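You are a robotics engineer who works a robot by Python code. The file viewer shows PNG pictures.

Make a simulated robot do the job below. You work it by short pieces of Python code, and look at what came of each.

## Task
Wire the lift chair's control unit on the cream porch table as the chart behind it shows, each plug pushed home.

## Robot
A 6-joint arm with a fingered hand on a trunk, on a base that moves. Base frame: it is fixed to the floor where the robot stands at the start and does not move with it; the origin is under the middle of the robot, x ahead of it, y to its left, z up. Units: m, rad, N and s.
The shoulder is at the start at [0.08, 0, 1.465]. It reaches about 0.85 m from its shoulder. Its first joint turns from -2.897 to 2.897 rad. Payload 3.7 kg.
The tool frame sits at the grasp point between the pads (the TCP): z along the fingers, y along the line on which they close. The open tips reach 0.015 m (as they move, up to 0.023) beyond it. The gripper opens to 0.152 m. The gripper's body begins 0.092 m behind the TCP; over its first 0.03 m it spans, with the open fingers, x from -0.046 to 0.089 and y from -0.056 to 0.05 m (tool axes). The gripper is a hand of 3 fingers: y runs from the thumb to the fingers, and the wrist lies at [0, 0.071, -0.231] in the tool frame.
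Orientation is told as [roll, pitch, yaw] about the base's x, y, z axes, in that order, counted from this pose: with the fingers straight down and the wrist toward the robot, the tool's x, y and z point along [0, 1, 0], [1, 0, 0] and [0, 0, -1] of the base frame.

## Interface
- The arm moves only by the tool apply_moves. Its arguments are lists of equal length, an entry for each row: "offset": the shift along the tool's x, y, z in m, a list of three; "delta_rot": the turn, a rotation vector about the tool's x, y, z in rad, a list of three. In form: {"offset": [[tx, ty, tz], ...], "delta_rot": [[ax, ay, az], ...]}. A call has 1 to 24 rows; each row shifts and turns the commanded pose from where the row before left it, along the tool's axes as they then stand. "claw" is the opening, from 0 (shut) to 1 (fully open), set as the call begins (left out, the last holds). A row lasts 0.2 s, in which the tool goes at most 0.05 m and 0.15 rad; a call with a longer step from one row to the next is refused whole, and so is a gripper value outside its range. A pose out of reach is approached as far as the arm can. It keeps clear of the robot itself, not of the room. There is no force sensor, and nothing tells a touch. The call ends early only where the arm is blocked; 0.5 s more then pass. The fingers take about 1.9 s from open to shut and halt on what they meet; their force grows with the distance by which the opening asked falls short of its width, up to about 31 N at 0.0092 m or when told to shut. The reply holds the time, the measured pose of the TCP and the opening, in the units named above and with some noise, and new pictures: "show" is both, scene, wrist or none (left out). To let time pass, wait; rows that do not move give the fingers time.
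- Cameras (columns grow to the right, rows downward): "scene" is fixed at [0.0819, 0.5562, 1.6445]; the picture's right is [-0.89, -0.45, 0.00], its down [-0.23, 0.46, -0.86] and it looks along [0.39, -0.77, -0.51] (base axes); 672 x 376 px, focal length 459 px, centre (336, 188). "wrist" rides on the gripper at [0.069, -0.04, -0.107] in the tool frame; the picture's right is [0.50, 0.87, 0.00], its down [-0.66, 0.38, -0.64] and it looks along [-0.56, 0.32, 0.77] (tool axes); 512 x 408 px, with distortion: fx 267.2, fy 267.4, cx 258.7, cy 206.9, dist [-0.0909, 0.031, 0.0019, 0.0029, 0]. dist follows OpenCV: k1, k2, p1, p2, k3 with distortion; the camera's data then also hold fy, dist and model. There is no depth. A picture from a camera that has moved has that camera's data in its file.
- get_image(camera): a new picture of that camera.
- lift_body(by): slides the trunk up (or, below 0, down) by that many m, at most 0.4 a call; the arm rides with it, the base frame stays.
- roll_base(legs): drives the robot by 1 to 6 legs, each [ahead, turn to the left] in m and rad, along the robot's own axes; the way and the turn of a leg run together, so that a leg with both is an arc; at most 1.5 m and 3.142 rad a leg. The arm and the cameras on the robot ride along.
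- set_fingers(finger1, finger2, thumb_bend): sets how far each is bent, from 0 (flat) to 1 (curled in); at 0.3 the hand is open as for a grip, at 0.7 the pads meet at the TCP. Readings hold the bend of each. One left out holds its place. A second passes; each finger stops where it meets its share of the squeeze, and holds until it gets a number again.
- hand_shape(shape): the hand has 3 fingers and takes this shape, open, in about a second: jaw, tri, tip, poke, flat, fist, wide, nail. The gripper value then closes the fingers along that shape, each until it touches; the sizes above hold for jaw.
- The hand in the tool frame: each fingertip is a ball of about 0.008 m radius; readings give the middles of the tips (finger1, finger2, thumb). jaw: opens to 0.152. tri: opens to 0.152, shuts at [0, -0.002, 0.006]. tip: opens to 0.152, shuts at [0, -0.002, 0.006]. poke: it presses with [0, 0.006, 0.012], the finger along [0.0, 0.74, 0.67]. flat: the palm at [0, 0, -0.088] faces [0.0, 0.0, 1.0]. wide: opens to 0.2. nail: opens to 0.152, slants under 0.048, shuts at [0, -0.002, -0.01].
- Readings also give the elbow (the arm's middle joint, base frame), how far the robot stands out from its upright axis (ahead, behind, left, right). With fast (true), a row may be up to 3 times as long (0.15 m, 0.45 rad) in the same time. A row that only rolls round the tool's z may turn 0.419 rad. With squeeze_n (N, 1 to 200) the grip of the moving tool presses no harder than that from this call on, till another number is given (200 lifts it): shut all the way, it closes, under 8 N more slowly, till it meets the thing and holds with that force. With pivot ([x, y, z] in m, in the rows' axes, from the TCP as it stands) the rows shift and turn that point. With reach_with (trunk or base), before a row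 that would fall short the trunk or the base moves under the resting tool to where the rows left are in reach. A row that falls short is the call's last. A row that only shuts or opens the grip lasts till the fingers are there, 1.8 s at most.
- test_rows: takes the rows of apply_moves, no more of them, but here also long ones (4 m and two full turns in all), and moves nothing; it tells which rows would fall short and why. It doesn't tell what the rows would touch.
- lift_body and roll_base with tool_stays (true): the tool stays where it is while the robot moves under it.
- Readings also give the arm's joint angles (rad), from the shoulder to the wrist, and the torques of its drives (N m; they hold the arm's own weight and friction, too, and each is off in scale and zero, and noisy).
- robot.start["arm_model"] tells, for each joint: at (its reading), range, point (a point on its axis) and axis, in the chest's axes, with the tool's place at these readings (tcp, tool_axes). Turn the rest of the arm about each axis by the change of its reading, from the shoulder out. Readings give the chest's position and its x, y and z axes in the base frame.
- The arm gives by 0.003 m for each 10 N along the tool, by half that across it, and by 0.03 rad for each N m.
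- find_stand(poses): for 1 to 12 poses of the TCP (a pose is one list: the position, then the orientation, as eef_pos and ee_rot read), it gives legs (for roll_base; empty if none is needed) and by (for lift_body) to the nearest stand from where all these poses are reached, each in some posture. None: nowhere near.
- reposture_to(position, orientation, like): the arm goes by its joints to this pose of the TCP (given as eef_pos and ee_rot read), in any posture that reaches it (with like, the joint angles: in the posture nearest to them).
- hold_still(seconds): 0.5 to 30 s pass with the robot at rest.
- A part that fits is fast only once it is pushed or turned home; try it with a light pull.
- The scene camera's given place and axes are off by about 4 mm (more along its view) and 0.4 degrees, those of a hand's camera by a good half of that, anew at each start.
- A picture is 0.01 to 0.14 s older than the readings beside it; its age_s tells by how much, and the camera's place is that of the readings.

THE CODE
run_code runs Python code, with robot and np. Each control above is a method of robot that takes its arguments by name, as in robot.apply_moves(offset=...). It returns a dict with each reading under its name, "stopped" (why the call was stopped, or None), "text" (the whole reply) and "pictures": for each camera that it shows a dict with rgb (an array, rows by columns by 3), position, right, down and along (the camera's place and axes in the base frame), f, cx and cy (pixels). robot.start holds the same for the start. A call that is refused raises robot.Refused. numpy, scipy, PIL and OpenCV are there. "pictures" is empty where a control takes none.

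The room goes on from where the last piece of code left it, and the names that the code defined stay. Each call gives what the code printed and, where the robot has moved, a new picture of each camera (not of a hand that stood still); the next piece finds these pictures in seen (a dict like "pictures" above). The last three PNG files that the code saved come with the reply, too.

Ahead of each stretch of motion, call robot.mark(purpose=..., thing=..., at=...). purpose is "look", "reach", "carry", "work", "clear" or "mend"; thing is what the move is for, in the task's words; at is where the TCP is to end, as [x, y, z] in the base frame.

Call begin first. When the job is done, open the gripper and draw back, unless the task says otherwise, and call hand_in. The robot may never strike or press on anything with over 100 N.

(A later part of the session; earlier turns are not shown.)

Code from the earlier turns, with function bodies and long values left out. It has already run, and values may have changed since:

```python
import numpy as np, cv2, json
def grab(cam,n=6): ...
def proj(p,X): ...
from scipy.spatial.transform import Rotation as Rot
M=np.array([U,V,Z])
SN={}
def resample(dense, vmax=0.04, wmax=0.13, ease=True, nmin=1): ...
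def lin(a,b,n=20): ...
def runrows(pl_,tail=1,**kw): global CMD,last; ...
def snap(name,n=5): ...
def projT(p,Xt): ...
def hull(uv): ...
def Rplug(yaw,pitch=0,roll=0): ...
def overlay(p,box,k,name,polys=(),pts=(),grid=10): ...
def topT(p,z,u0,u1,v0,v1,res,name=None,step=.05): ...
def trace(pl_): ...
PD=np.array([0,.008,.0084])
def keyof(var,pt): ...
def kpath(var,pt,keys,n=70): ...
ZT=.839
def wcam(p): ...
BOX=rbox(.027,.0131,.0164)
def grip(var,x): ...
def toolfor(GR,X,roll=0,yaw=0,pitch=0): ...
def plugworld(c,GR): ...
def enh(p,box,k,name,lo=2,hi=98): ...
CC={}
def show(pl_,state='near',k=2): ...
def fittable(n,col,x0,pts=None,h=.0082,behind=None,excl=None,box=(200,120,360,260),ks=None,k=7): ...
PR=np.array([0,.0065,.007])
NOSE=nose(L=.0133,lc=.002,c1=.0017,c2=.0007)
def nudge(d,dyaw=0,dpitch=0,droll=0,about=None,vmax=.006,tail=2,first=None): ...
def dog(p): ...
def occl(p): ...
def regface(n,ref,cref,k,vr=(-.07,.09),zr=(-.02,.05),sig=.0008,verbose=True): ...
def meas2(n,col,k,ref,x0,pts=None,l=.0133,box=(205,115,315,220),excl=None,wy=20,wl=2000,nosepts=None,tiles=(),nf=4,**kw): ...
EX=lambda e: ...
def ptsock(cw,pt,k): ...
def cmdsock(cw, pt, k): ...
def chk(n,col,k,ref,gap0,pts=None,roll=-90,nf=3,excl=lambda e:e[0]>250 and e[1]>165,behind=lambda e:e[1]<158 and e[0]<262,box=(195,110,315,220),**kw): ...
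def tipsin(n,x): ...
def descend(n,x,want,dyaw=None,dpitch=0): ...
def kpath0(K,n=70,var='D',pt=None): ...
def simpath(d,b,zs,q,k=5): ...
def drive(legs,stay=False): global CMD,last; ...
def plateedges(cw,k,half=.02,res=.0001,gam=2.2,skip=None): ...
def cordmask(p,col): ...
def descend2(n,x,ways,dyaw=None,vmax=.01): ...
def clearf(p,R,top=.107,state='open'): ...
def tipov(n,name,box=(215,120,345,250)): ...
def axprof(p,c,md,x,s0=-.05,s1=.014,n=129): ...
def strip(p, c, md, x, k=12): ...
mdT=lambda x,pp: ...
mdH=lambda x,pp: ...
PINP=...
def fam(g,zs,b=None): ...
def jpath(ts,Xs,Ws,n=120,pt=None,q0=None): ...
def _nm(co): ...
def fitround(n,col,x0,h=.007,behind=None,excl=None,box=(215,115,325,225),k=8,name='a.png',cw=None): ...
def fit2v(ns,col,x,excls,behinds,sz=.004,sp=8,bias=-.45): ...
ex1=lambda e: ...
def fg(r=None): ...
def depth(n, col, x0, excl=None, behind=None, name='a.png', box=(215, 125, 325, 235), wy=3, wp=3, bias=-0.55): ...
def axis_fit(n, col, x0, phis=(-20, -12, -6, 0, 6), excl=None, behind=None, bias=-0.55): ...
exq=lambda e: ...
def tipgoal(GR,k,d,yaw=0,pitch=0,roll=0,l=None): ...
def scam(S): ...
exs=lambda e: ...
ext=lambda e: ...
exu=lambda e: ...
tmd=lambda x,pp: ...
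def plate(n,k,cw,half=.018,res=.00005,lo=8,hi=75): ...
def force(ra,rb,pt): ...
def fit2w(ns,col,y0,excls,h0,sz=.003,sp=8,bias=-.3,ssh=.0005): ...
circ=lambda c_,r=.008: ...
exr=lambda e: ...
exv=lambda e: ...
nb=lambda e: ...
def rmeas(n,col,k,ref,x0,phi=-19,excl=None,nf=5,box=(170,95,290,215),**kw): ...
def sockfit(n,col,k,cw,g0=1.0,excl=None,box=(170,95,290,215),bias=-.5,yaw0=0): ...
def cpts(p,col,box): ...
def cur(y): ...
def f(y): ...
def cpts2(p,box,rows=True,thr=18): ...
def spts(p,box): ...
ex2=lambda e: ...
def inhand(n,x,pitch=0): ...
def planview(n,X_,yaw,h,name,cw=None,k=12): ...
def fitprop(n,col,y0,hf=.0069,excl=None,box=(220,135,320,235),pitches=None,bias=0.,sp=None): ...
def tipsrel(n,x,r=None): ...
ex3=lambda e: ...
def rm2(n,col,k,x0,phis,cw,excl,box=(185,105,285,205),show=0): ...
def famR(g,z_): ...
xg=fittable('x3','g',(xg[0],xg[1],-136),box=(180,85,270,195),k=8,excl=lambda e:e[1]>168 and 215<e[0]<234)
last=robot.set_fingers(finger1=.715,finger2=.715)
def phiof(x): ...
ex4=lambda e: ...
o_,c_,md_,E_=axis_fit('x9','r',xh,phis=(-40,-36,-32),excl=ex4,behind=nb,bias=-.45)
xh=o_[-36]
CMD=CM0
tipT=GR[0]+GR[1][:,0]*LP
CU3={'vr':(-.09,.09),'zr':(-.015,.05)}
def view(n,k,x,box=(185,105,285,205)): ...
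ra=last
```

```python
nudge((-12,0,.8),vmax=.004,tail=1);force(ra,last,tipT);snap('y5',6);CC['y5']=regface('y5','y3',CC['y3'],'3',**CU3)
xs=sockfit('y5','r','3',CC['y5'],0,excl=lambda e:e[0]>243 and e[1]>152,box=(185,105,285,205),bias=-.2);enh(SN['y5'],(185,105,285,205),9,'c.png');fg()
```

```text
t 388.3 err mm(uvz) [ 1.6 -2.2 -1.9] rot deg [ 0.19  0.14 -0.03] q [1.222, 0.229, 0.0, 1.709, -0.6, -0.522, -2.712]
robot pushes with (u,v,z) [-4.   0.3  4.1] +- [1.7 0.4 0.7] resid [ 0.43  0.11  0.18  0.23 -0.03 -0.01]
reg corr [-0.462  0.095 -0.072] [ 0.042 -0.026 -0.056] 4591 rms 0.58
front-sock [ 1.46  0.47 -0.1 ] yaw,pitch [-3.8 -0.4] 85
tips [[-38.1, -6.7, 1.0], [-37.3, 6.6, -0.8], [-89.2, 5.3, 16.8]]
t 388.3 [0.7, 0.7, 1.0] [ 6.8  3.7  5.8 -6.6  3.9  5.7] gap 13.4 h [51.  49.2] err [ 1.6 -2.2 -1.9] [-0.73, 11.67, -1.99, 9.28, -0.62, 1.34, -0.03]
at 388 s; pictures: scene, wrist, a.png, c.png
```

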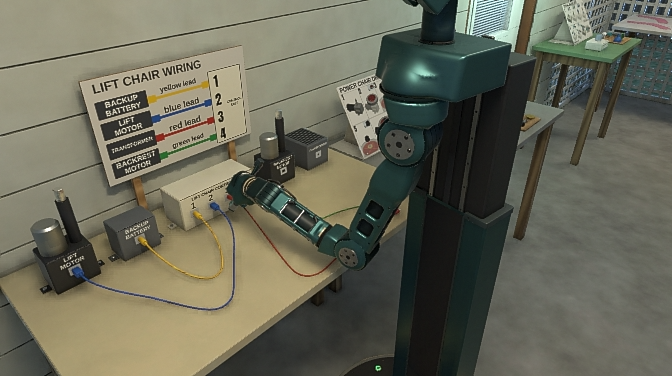

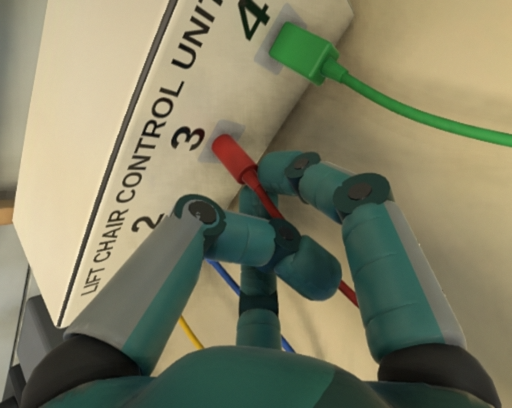

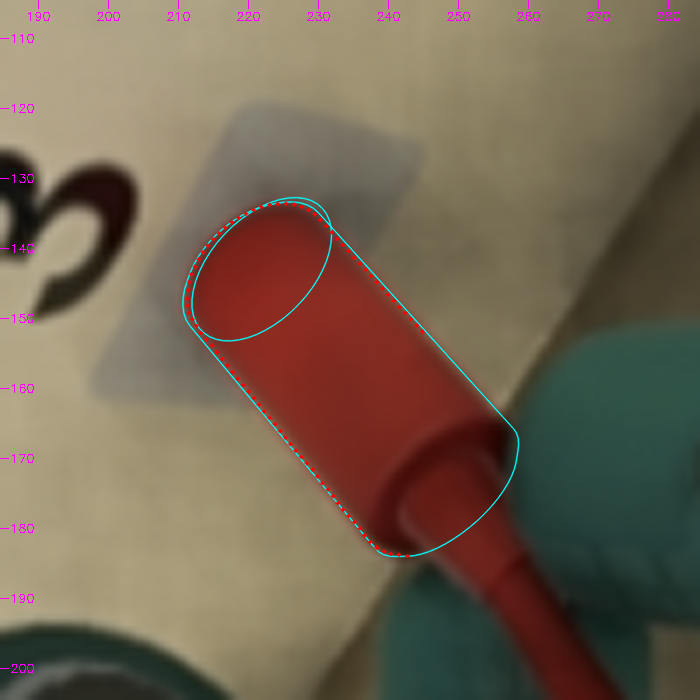

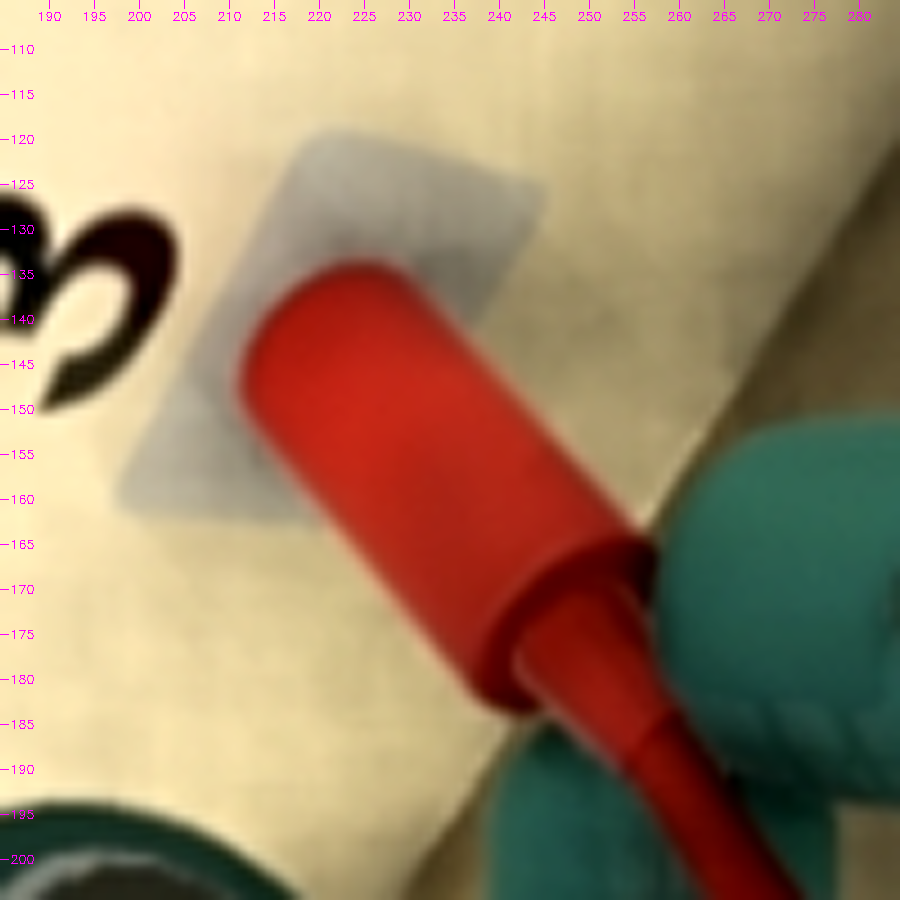

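```python
robot.mark(purpose='clear',thing='red plug in socket 3',at=(M.T@np.array([.93,-.12,.93])).tolist())
last=robot.set_fingers(finger1=.63,finger2=.63);fg();snap('y6',6);CC['y6']=regface('y6','y3',CC['y3'],'3',**CU3)
xs=sockfit('y6','r','3',CC['y6'],0,excl=lambda e:e[0]>248 and e[1]>160,box=(185,105,285,205),bias=-.2);enh(SN['y6'],(185,105,285,205),9,'c.png')
S7=grab('scene',8);im=topT(scam(S7),ZT+.004,.5,1.05,-.65,.05,.0007,'b.png')
```

```text
t 389.6 [0.63, 0.63, 1.0] [ 18.7  10.9   6.  -18.3  11.2   6. ] gap 37.0 h [49.7 44.8] err [-0.7 -0.8  0.5] [-0.54, 10.31, -1.94, 7.19, -0.58, 0.82, -0.02]
reg corr [-0.034  0.061  0.628] [ 0.035 -0.025 -0.019] 4683 rms 0.86
front-sock [ 0.7   0.37 -0.14] yaw,pitch [-1.8  0.7] 96
tips [[-45.2, -18.3, -0.7], [-42.8, 18.3, -5.6], [-91.2, 6.5, 18.9]]
at 390 s; pictures: scene, wrist, a.png, c.png, b.png
```

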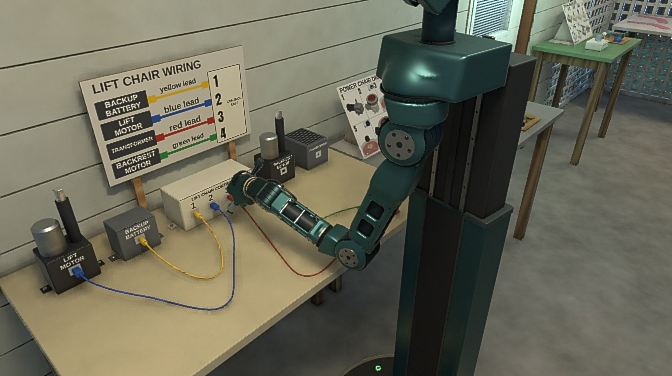

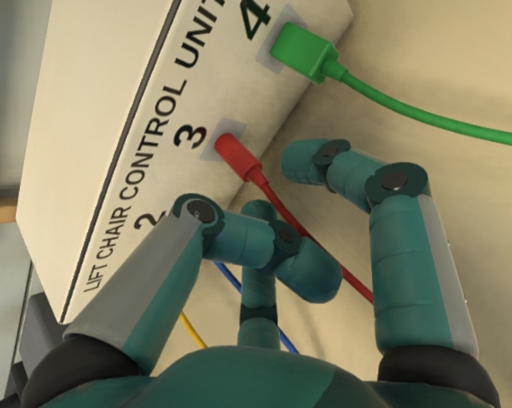

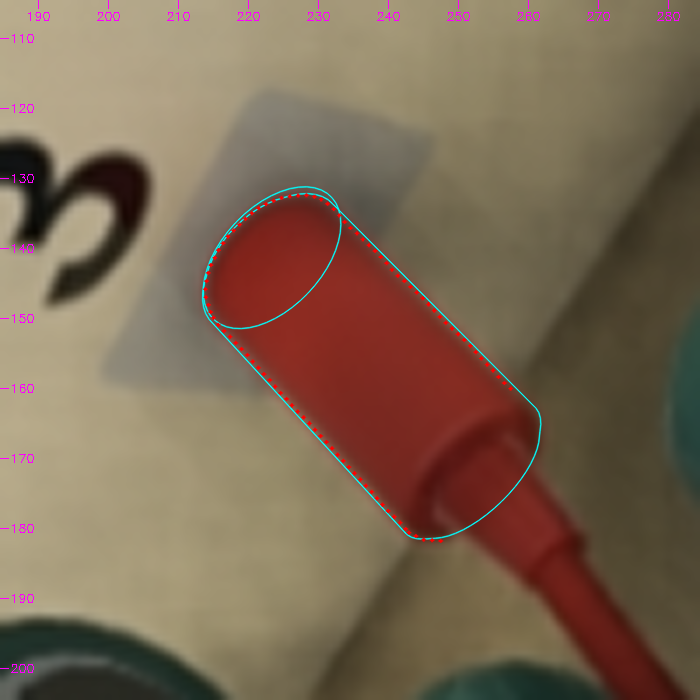

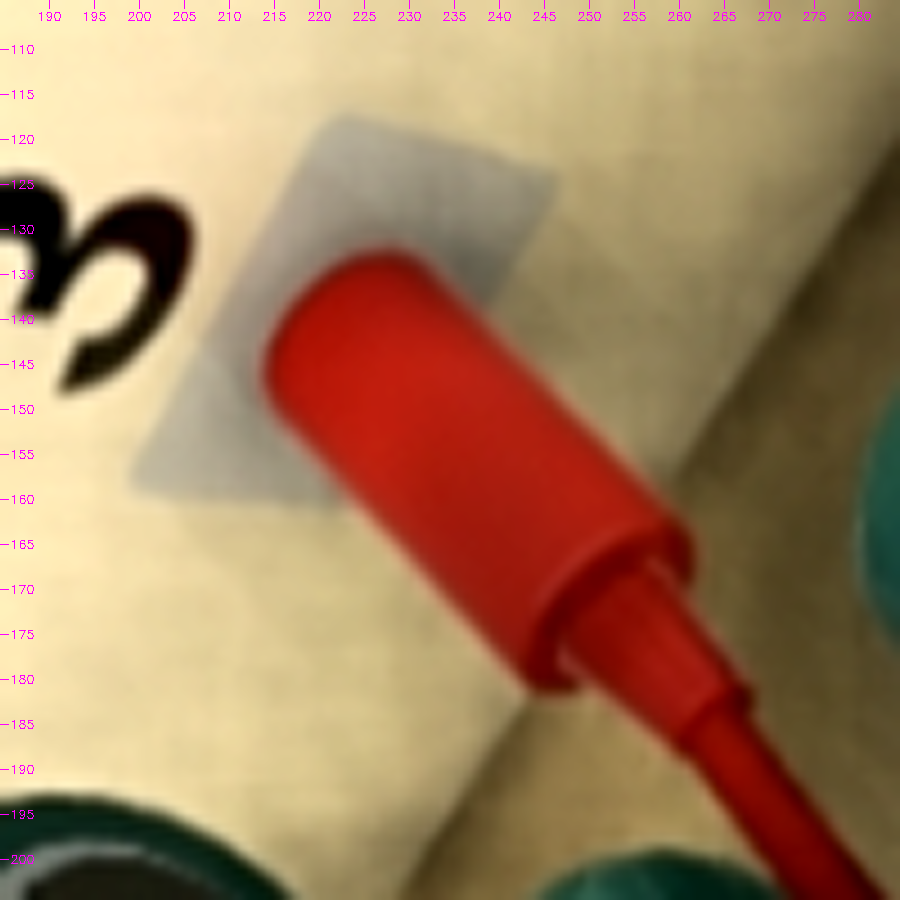

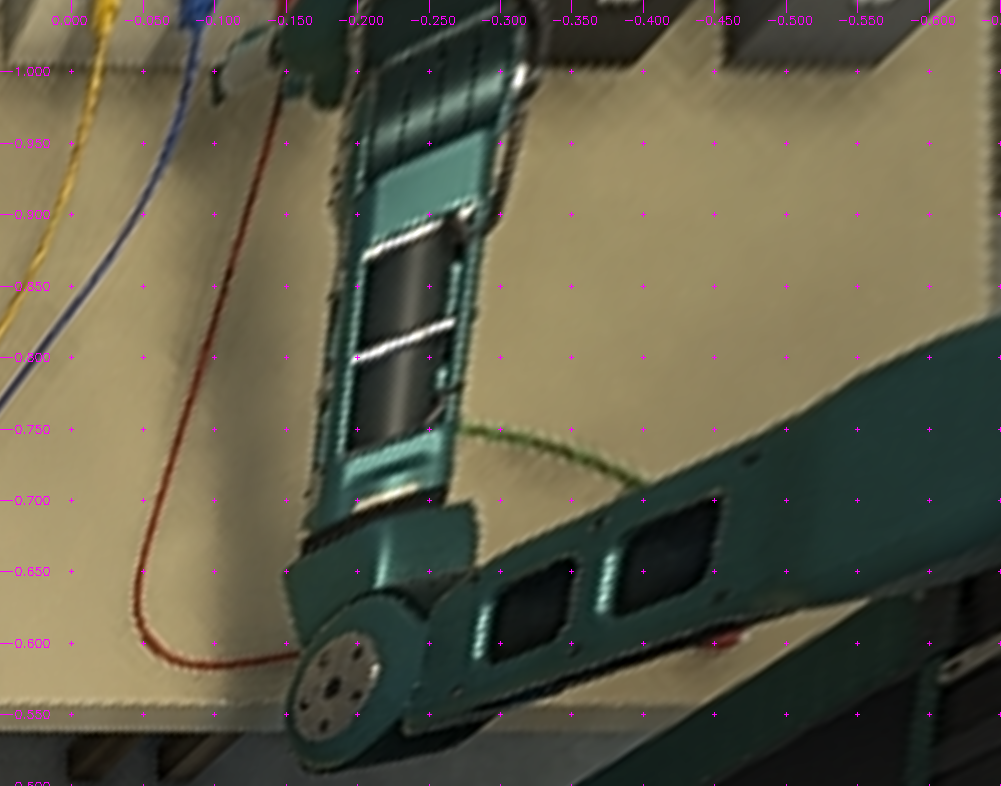

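```python
k0=keyof('D',PD);print(k0)
d=kpath('D',PD,[(k0[0]-.012,k0[1],.91,-5,7,-6),(.90,-.16,.94,-20,5,-3),(.77,-.29,.94,-55,3,0),(.65,-.39,.915,-84,3,0),(.609,-.425,.885,-93,3,0),(.607,-.432,.871,-94,3,0)],n=120)
pl=resample(d,.045,.13);show(pl,k=3)
robot.mark(purpose='reach',thing='free red plug',at=pl[-1][0].tolist())
if trace(pl)[0]>.15:
    runrows(pl,tail=1,squeeze_n=8);fg();snap('z0',6)
    xr=fitround('z0','r',(.605,-.459,-94.6),box=(200,100,330,230),k=7)
    im=topT(wcam(SN['z0']),ZT+.003,.53,.73,-.55,-.35,.00025,'b.png',step=.02)
```

```text
[ 0.964 -0.11   0.886 -3.004  7.713 -7.543]
margin 0.2581518500882769 16
[ 1.22  0.23  1.71 -0.61 -0.52 -2.71] [ 0.964 -0.11   0.886] {'f': 35, 'b': 92, 'c': 155, 'w': 118} {'fing': 9, 'thumb': 9, 'b': 9, 'c': 9, 'w': 9}
[ 1.19  0.19  2.01 -0.71 -0.91 -2.65] [ 0.91  -0.149  0.939] {'f': 90, 'b': 150, 'c': 205, 'w': 175} {'fing': 9, 'thumb': 9, 'b': 9, 'c': 9, 'w': 9}
[ 1.23  0.1   2.18 -0.96 -1.17 -2.47] [ 0.834 -0.227  0.94 ] {'f': 93, 'b': 155, 'c': 205, 'w': 179} {'fing': 9, 'thumb': 9, 'b': 9, 'c': 9, 'w': 9}
[ 1.33  0.02  2.28 -1.16 -1.36 -2.38] [ 0.753 -0.305  0.939] {'f': 92, 'b': 156, 'c': 204, 'w': 180} {'fing': 9, 'thumb': 9, 'b': 9, 'c': 9, 'w': 9}
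[ 1.51 -0.06  2.29 -1.29 -1.47 -2.26] [ 0.665 -0.377  0.92 ] {'f': 73, 'b': 137, 'c': 185, 'w': 161} {'fing': 9, 'thumb': 9, 'b': 9, 'c': 9, 'w': 9}
[ 1.73 -0.13  2.15 -1.32 -1.43 -2.06] [ 0.607 -0.432  0.871] {'f': 24, 'b': 88, 'c': 135, 'w': 111} {'fing': 9, 'thumb': 9, 'b': 9, 'c': 9, 'w': 9}
[ 1.73 -0.13  2.15 -1.32 -1.43 -2.06] [ 0.607 -0.432  0.871] {'f': 24, 'b': 88, 'c': 135, 'w': 111} {'fing': 9, 'thumb': 9, 'b': 9, 'c': 9, 'w': 9}
max dq [0.096 0.034 0.    0.134 0.096 0.172 0.084]
t 393.3 err mm(uvz) [-1.9 -1.9 -0.9] rot deg [-0.1  -0.21  0.15] q [1.747, -0.134, 0.0, 2.15, -1.321, -1.415, -2.053]
t 393.3 [0.63, 0.63, 1.0] [ 18.7  10.9   6.  -18.3  11.2   6. ] gap 37.0 h [30.9 30.9] err [-1.9 -1.9 -0.9] [-0.95, 5.32, -1.98, 6.12, -1.26, 0.32, 0.04]
front [ 0.605 -0.459  0.846] yaw -94.7 70 0.12 bias -0.29 tips [-28.1  -2.4  24. ]
at 393 s; pictures: scene, wrist, a.png, b.png
```

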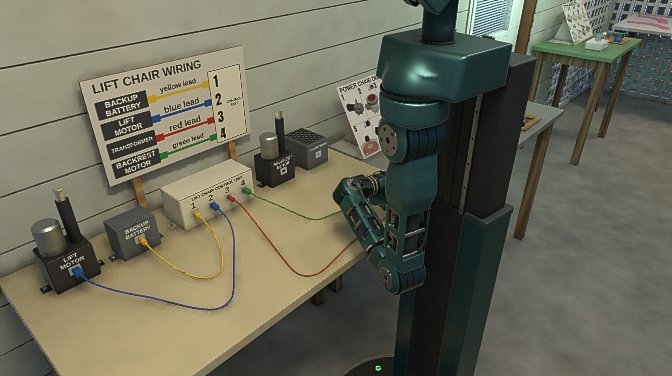

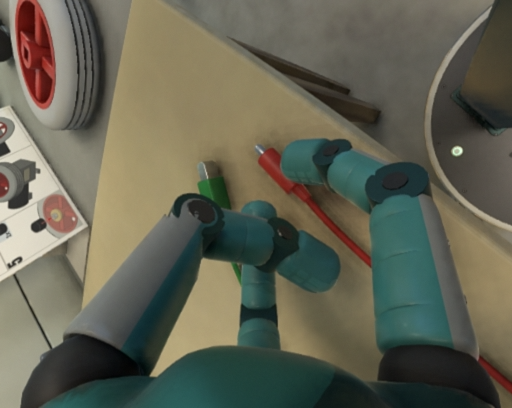

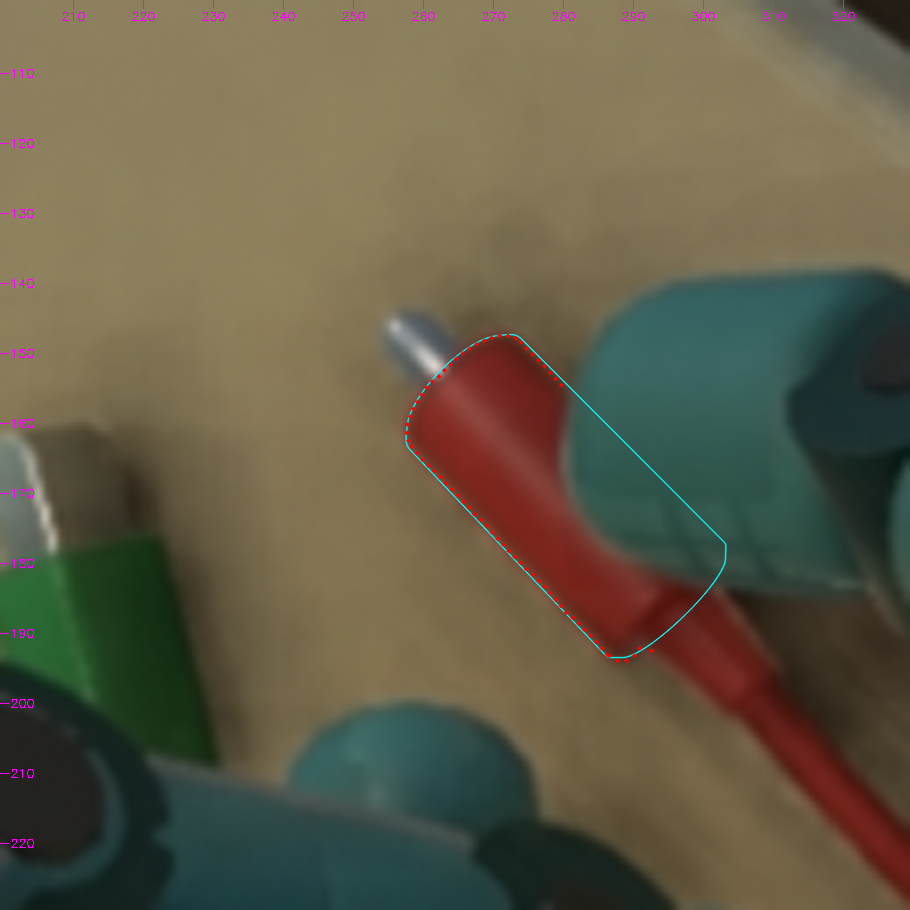

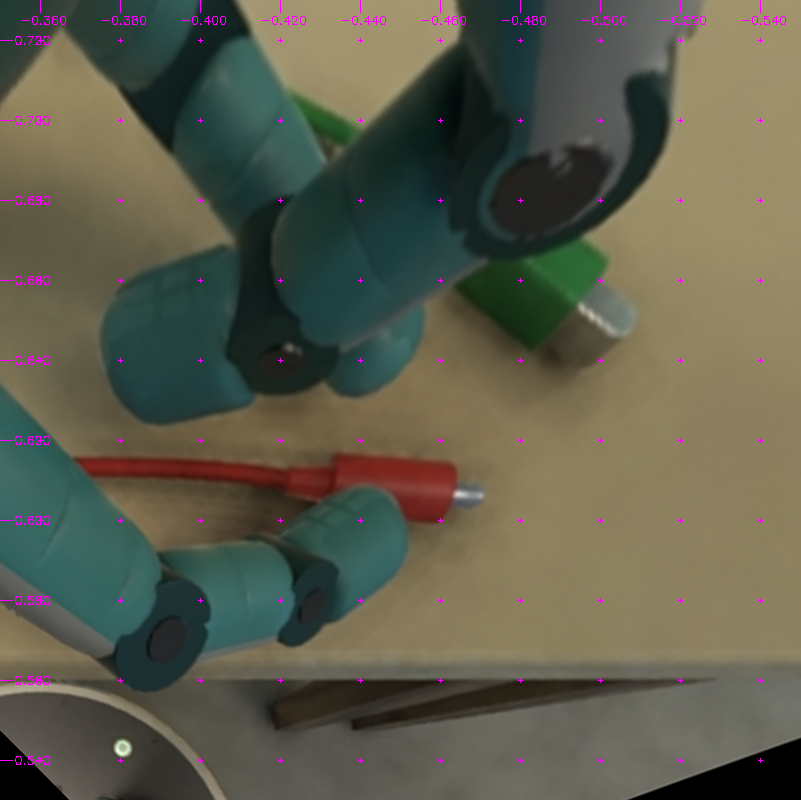

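```python
ra=last
descend('z0',xr,(-22.5,0,2.9),dyaw=0);fg();force(ra,last,PR);snap('z1',5)
xr=fitround('z1','r',(xr[0],xr[1],np.degrees(xr[3])),box=(200,110,330,240),k=7,excl=lambda e:e[0]>278 and e[1]>185)
```

```text
move [  1.892  -5.734 -21.088] err now [-1.886 -1.929 -0.888]
t 394.8 err mm(uvz) [-0.8 -2.3 -0.7] rot deg [-0.09 -0.17 -0.06] q [1.766, -0.14, 0.0, 2.075, -1.326, -1.377, -1.977]
t 394.8 [0.63, 0.63, 1.0] [ 17.8  10.6   5.9 -17.7  10.4   6. ] gap 35.5 h [ 9.9 10.1] err [-0.8 -2.3 -0.7] [-0.6, 4.09, -1.9, 5.7, -0.68, 0.03, -0.07]
robot pushes with (u,v,z) [-0.6  1.  -2.1] +- [0.4 1.3 0.8] resid [ 0.38 -0.21  0.31  0.15  0.08 -0.04]
front [ 0.604 -0.46   0.846] yaw -95.1 85 0.08 bias -0.47 tips [-22.3   0.9   3.4]
at 395 s; pictures: scene, wrist, a.png
```

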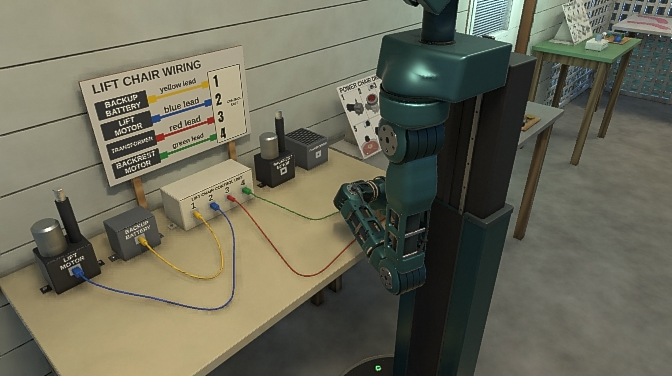

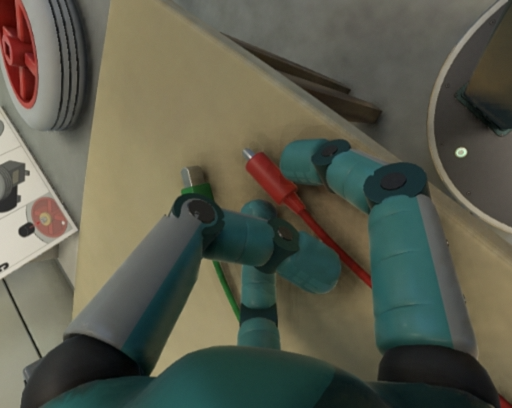

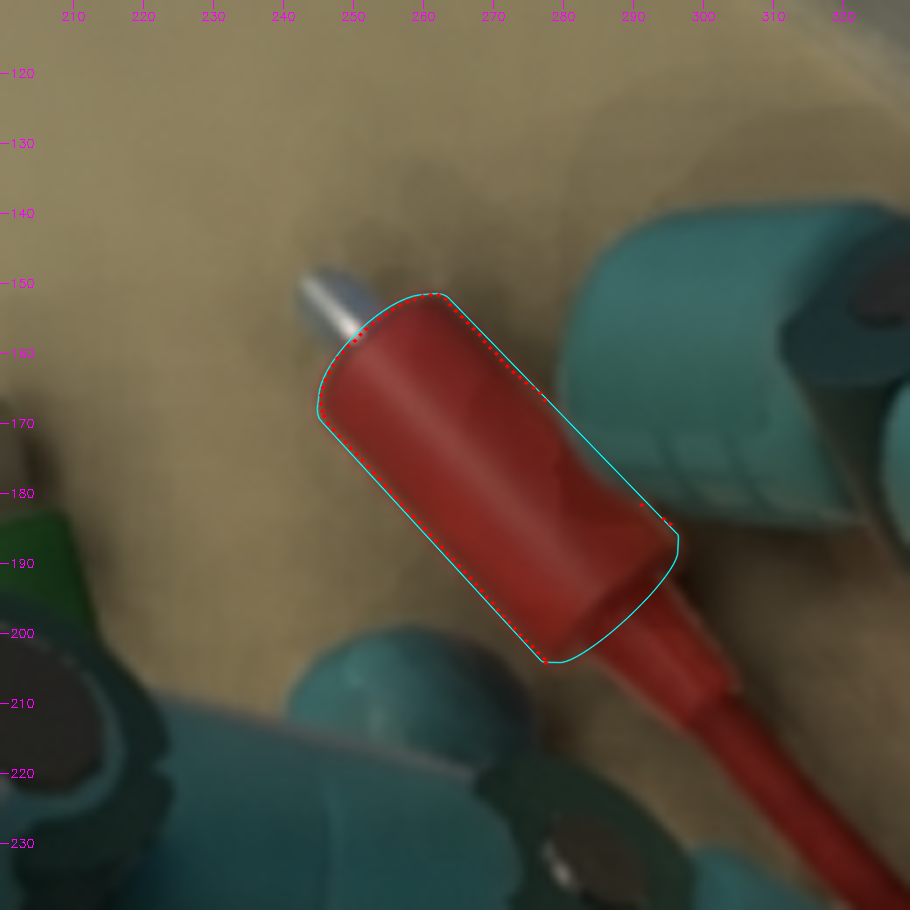

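```python
last=robot.set_fingers(finger1=.70,finger2=.70);fg();force(ra,last,PR);snap('z2',5)
xr=fitround('z2','r',(xr[0],xr[1],np.degrees(xr[3])),box=(200,110,330,240),k=7,excl=lambda e:(e[0]>268 and e[1]>160) or e[1]>186,name='b.png')
xg2=fittable('z0','g',(xg[0]-.001,xg[1]-.002,-137),box=(175,145,255,235),k=10,excl=lambda e:e[1]>191 and e[0]<224 or e[1]>206)
```

```text
t 396.1 [0.66, 0.65, 1.0] [ 11.6   7.1   8.5 -14.6   9.9   6.8] gap 26.4 h [10.1  9.6] err [-1.4 -1.7 -0.9] [-0.38, 4.44, -1.89, 5.96, -0.91, 0.21, -0.02]
robot pushes with (u,v,z) [-0.4 -0.3 -1.5] +- [0.4 1.3 0.8] resid [ 0.41 -0.32  0.34  0.14  0.07 -0.02]
front [ 0.607 -0.46   0.846] yaw -92.1 50 0.07 bias -0.74 tips [-20.5  -0.2   2.4]
front [ 0.648 -0.488  0.847] yaw -129.2 50 0.08
tips in plug frame [[-6.3, -85.2, 22.7], [-27.9, -55.2, 22.7], [-53.0, -95.0, 44.9]]
at 396 s; pictures: scene, wrist, b.png, a.png
```

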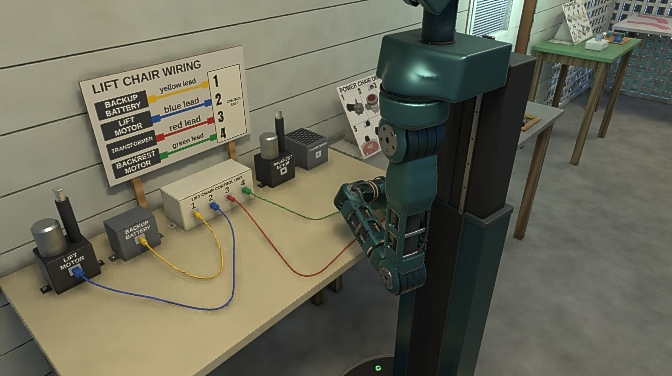

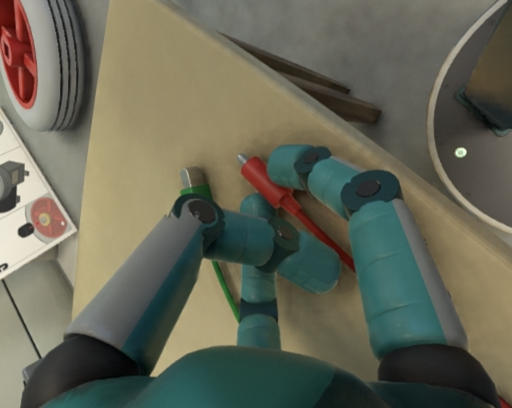

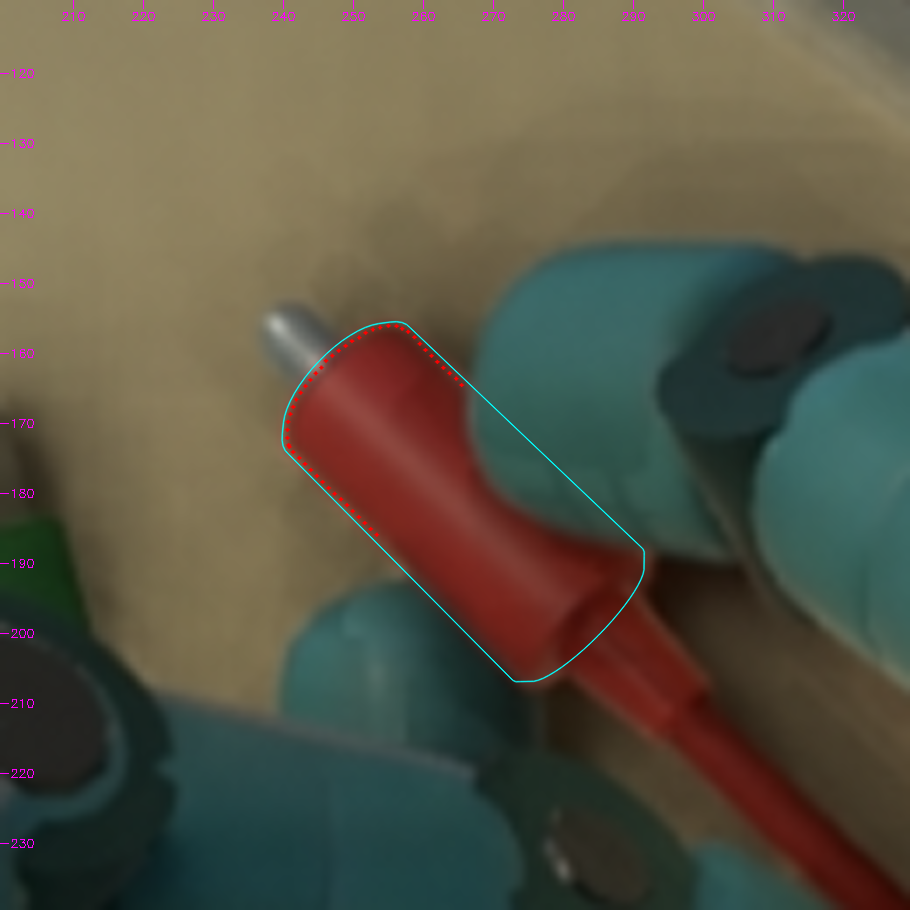

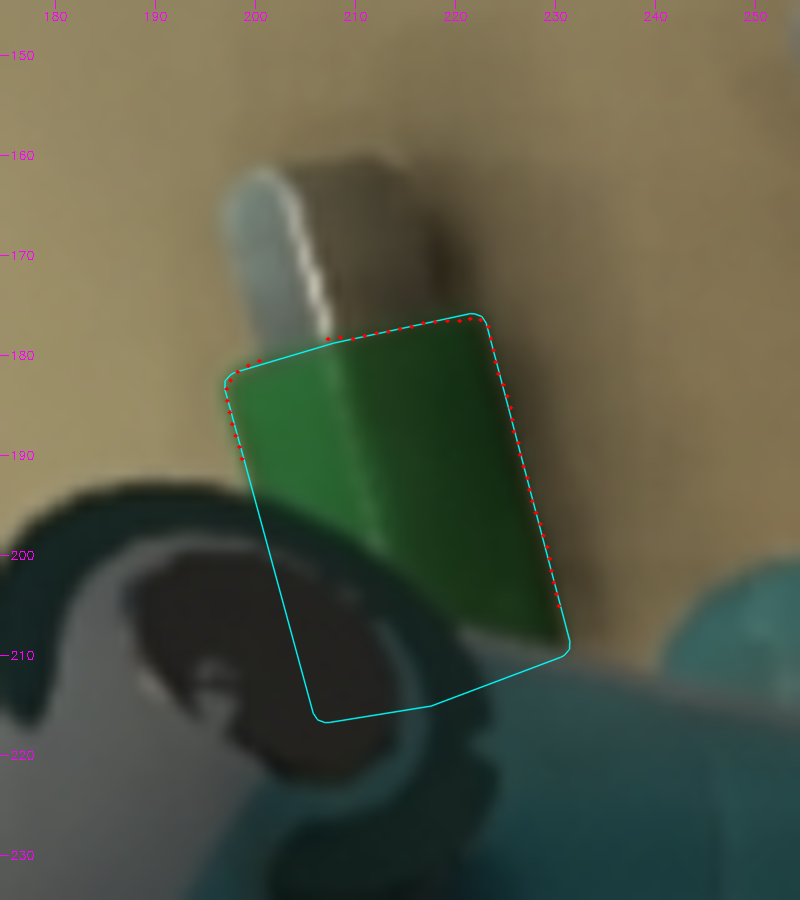

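```python
xg=xg2;xh=inhand('z2',xr);xh[2]-=.0008;GRb=grip('D',xh);print(xh[:3]*1e3,np.degrees(xh[3:5]))
Xc=xg[:3]+Rplug(xg[3])@[-.017,0,0];Xc[2]=ZT+.0164+.007+.003;yw=-77;print(Xc)
g=toolfor(GRb,Xc+Rplug(np.radians(yw))[:,0]*.0185,roll=0,yaw=yw,pitch=0)
k0=keyof('D',PD);CM0=CMD;CMD=g;k1=keyof('D',PD);CMD=CM0;print(k0,k1)
d=kpath('D',PD,[k0+[0.001,-.001,.016,1,0,0],(k0[0]+.012,k0[1]-.008,k1[2]+.006,k0[3]+5,*k1[4:]),k1+[-.008,.005,.006,-2,0,0],k1])
pl=resample(d,.013,.06);show(pl,k=3)
robot.mark(purpose='carry',thing='red plug, onto the green plug as a prop for a firmer grip',at=pl[-1][0].tolist())
runrows(pl,tail=1);fg();snap('z3',5);enh(SN['z3'],(200,110,360,270),6,'c.png')
X4,Rp_=plugworld(wcam(SN['z3']),GRb);print((X4-[0,0,ZT])*1e3,(Xc-X4)@Rp_*1e3)
overlay(SN['z3'],(215,115,335,235),8,'a.png',[hull(proj(c_,md_(xh))),hull(proj(c_,md_(xh,PINP))),hull(projT(wcam(SN['z3']),BOX@Rplug(xg[3]).T+xg[:3])),hull(projT(wcam(SN['z3']),NOSE@Rplug(xg[3]).T+xg[:3]))],[])
```

```text
[ 18.334   2.345 -15.57 ] [ 1.882 -3.135]
[ 0.659 -0.475  0.865]
[  0.608  -0.439   0.849 -94.      3.      0.   ] [  0.657  -0.475   0.868 -78.885   3.133   0.103]
margin 0.4094648169120303 9
[ 1.76 -0.14  2.07 -1.33 -1.39 -1.98] [ 0.608 -0.439  0.849] {'f': 3, 'b': 66, 'c': 114, 'w': 90} {'fing': 9, 'thumb': 9, 'b': 9, 'c': 9, 'w': 9}
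[ 1.78 -0.13  2.16 -1.27 -1.33 -2.1 ] [ 0.617 -0.444  0.873] {'f': 27, 'b': 90, 'c': 138, 'w': 114} {'fing': 9, 'thumb': 9, 'b': 9, 'c': 9, 'w': 9}
[ 1.88 -0.1   2.13 -1.13 -1.13 -2.18] [ 0.645 -0.467  0.874] {'f': 27, 'b': 91, 'c': 139, 'w': 114} {'fing': 9, 'thumb': 9, 'b': 9, 'c': 9, 'w': 9}
[ 1.91 -0.09  2.1  -1.09 -1.06 -2.19] [ 0.657 -0.475  0.868] {'f': 21, 'b': 85, 'c': 133, 'w': 108} {'fing': 9, 'thumb': 9, 'b': 9, 'c': 9, 'w': 9}
max dq [0.031 0.012 0.    0.039 0.045 0.069 0.047]
t 398.1 err mm(uvz) [-0.9 -2.8  0.2] rot deg [ 0.11 -0.01 -0.04] q [1.923, -0.091, 0.0, 2.101, -1.077, -1.042, -2.201]
t 398.1 [0.68, 0.64, 1.0] [ 10.5   5.7   7.6 -16.3  10.    8.1] gap 27.1 h [31.6 28.5] err [-0.9 -2.8  0.2] [-0.38, 5.48, -1.89, 6.85, -1.1, 0.65, 0.04]
[ 661.513 -497.069   26.475] [-21.699   2.534  -0.099]
at 398 s; pictures: scene, wrist, c.png, a.png
```

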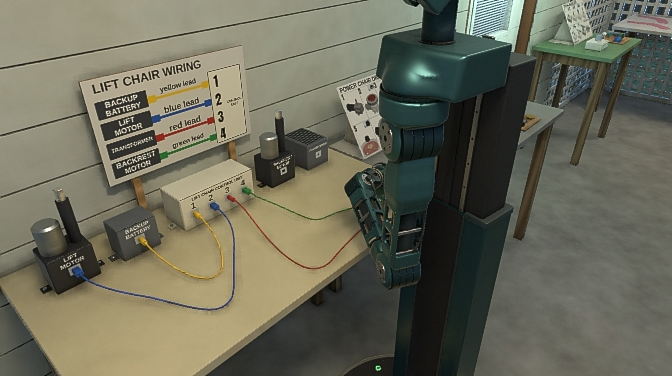

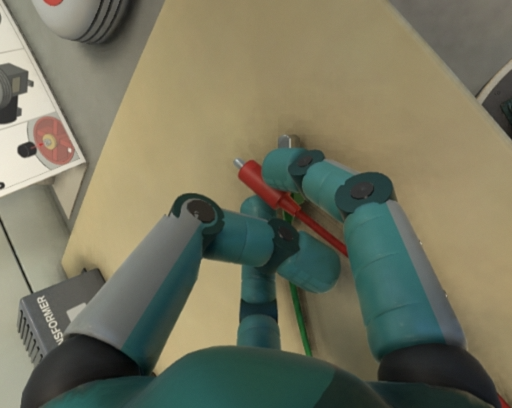

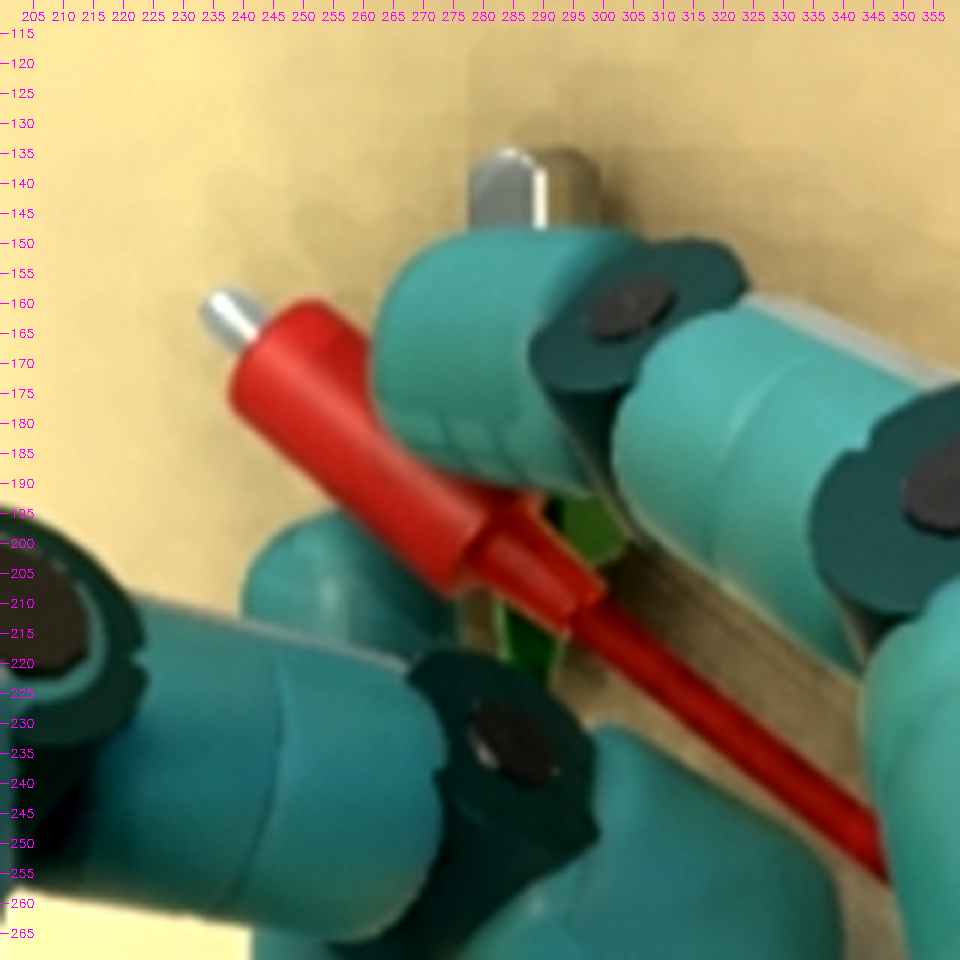

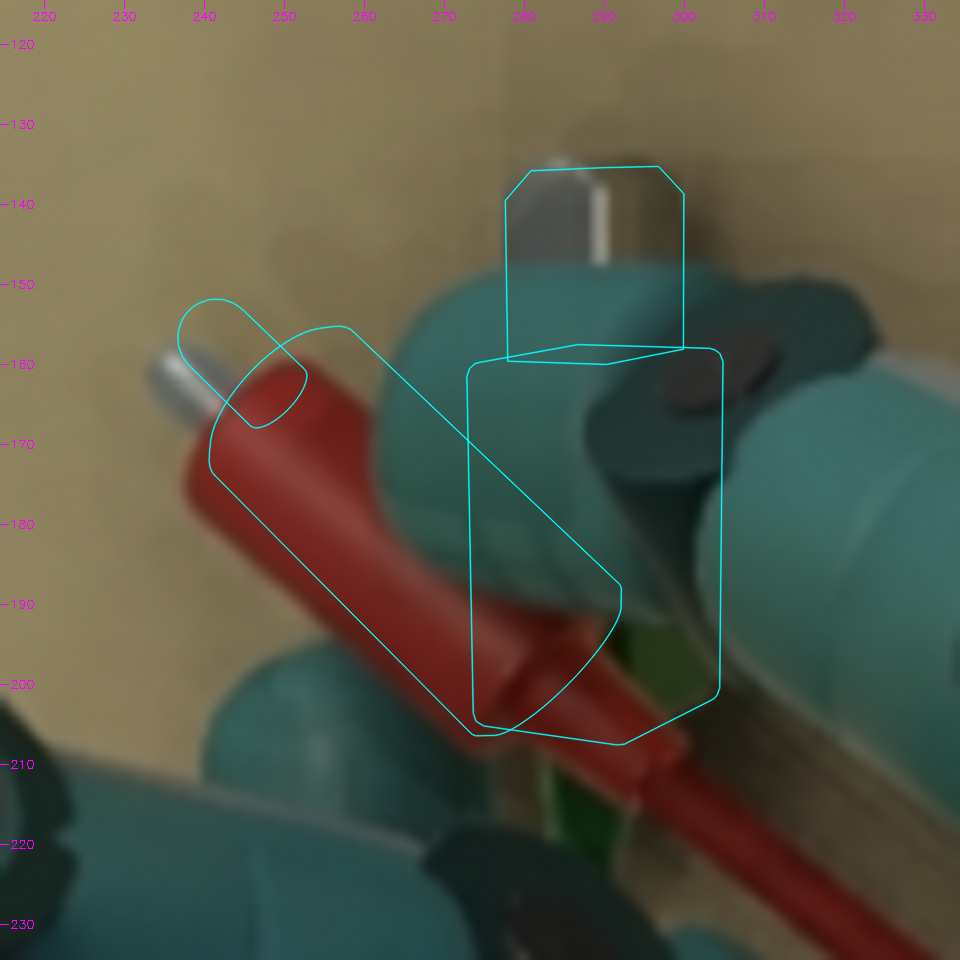

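```python
x0=xh.copy();x0[1]+=.004;x0[3]+=np.radians(5)
o_,c_,md_,E_=axis_fit('z3','r',x0,phis=(-27,-24,-21),excl=lambda e:(e[0]>258 and e[1]<198 and e[1]>162) or e[0]>276,behind=nb,bias=-.45)
xh=o_[-24];GRb=grip('D',xh);X4,Rp_=plugworld(wcam(SN['z3']),GRb);e_=Rot.from_matrix(Rp_).as_euler('ZYX',degrees=True)
print((X4-[0,0,ZT])*1e3,e_,(Xc-X4)@Rp_*1e3)
def crossing(X,yaw):
    a=Rplug(yaw)[:2,0];b=Rplug(xg[3])[:2,0];s=np.linalg.solve(np.c_[a,-b],xg[:2]-X[:2]);return s*1e3,np.degrees(yaw-xg[3])
print(crossing(X4,np.radians(e_[0])))
overlay(SN['z3'],(215,115,335,235),8,'a.png',[hull(proj(c_,md_(xh))),hull(proj(c_,md_(xh,PINP)))],list(E_))
```

```text
-27 cost 0.58 front [ 18.    5.1 -14. ] tip [ 27.3   6.3 -14.6] yaw,pitch [ 7.1 -3.7] skew -0.9 tips [[-19.8, -13.3, 3.2], [-19.4, 13.7, 0.2]] pin shows 5.2
-24 cost 0.65 front [ 17.9   4.7 -13.2] tip [ 27.3   5.7 -13.3] yaw,pitch [ 5.8 -0.9] skew 0.6 tips [[-19.2, -13.3, 3.4], [-19.5, 13.7, 0.4]] pin shows 5.7
-21 cost 1.03 front [ 17.8   4.2 -12.4] tip [ 27.2   5.  -12.1] yaw,pitch [4.5 1.9] skew 2.3 tips [[-18.6, -13.3, 3.5], [-19.7, 13.6, 0.5]] pin shows 6.3
[ 663.707 -496.068   28.834] [-73.03   -2.207  -0.184] [-21.233   1.64   -1.612]
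(array([-20.059, -15.032]), np.float64(56.17645239390008))
at 398 s; pictures: a.png
```

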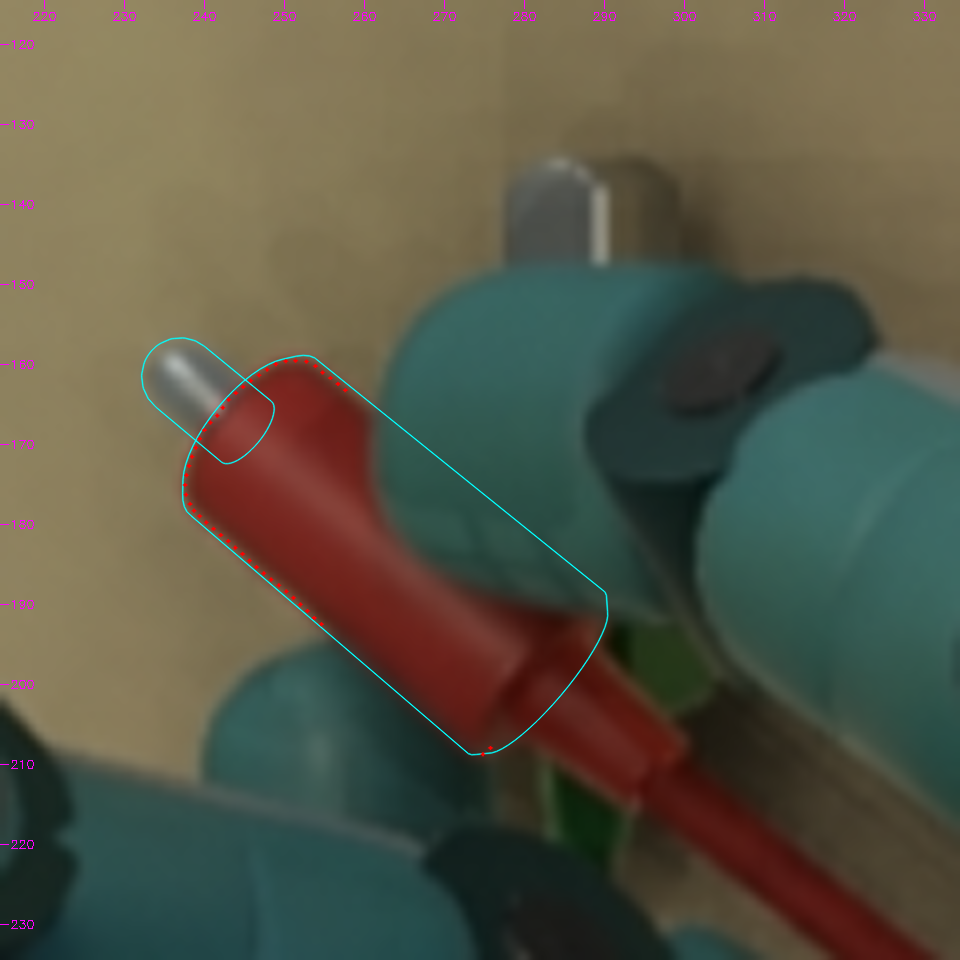

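```python
ra=last;tpm=np.array(last['fingertips'])[:2].mean(0)
a_=Rplug(np.radians(-73))[:,0];Rd=M.T@Rot.from_rotvec(a_*np.radians(6)).as_matrix()@M
g=(CMD[0]+CMD[1]@tpm+M.T@np.array([0,-.0005,-.0017])-Rd@CMD[1]@tpm,Rd@CMD[1])
runrows(resample(lin(CMD,g,6),.002,.05,ease=False),tail=1,squeeze_n=16);fg();force(ra,last,PR);snap('z4',3)
X5,Rp_=plugworld(wcam(SN['z4']),GRb);print((X5-[0,0,ZT])*1e3,crossing(X5,np.arctan2(Rp_[1,0],Rp_[0,0])))
overlay(SN['z4'],(215,115,335,235),8,'a.png',[hull(proj(c_,md_(xh))),hull(projT(wcam(SN['z4']),NOSE@Rplug(xg[3]).T+xg[:3]))],[])
```

```text
t 398.9 err mm(uvz) [-1.  -1.7  0.9] rot deg [0.02 0.   0.06] q [1.965, -0.12, 0.0, 2.129, -1.03, -0.998, -2.129]
t 398.9 [0.72, 0.61, 1.0] [  3.8   2.5   3.6 -19.5  11.2   8.6] gap 25.4 h [35.1 28.1] err [-1.  -1.7  0.9] [-0.48, 5.24, -1.93, 7.1, -0.91, 0.64, 0.06]
robot pushes with (u,v,z) [-0.1  1.5  0.5] +- [0.5 1.3 0.8] resid [ 0.26 -0.07  0.11  0.08  0.01 -0.  ]
[ 663.941 -494.791   27.475] (array([-19.338, -15.808]), np.float64(56.033615390636356))
at 399 s; pictures: scene, wrist, a.png
```

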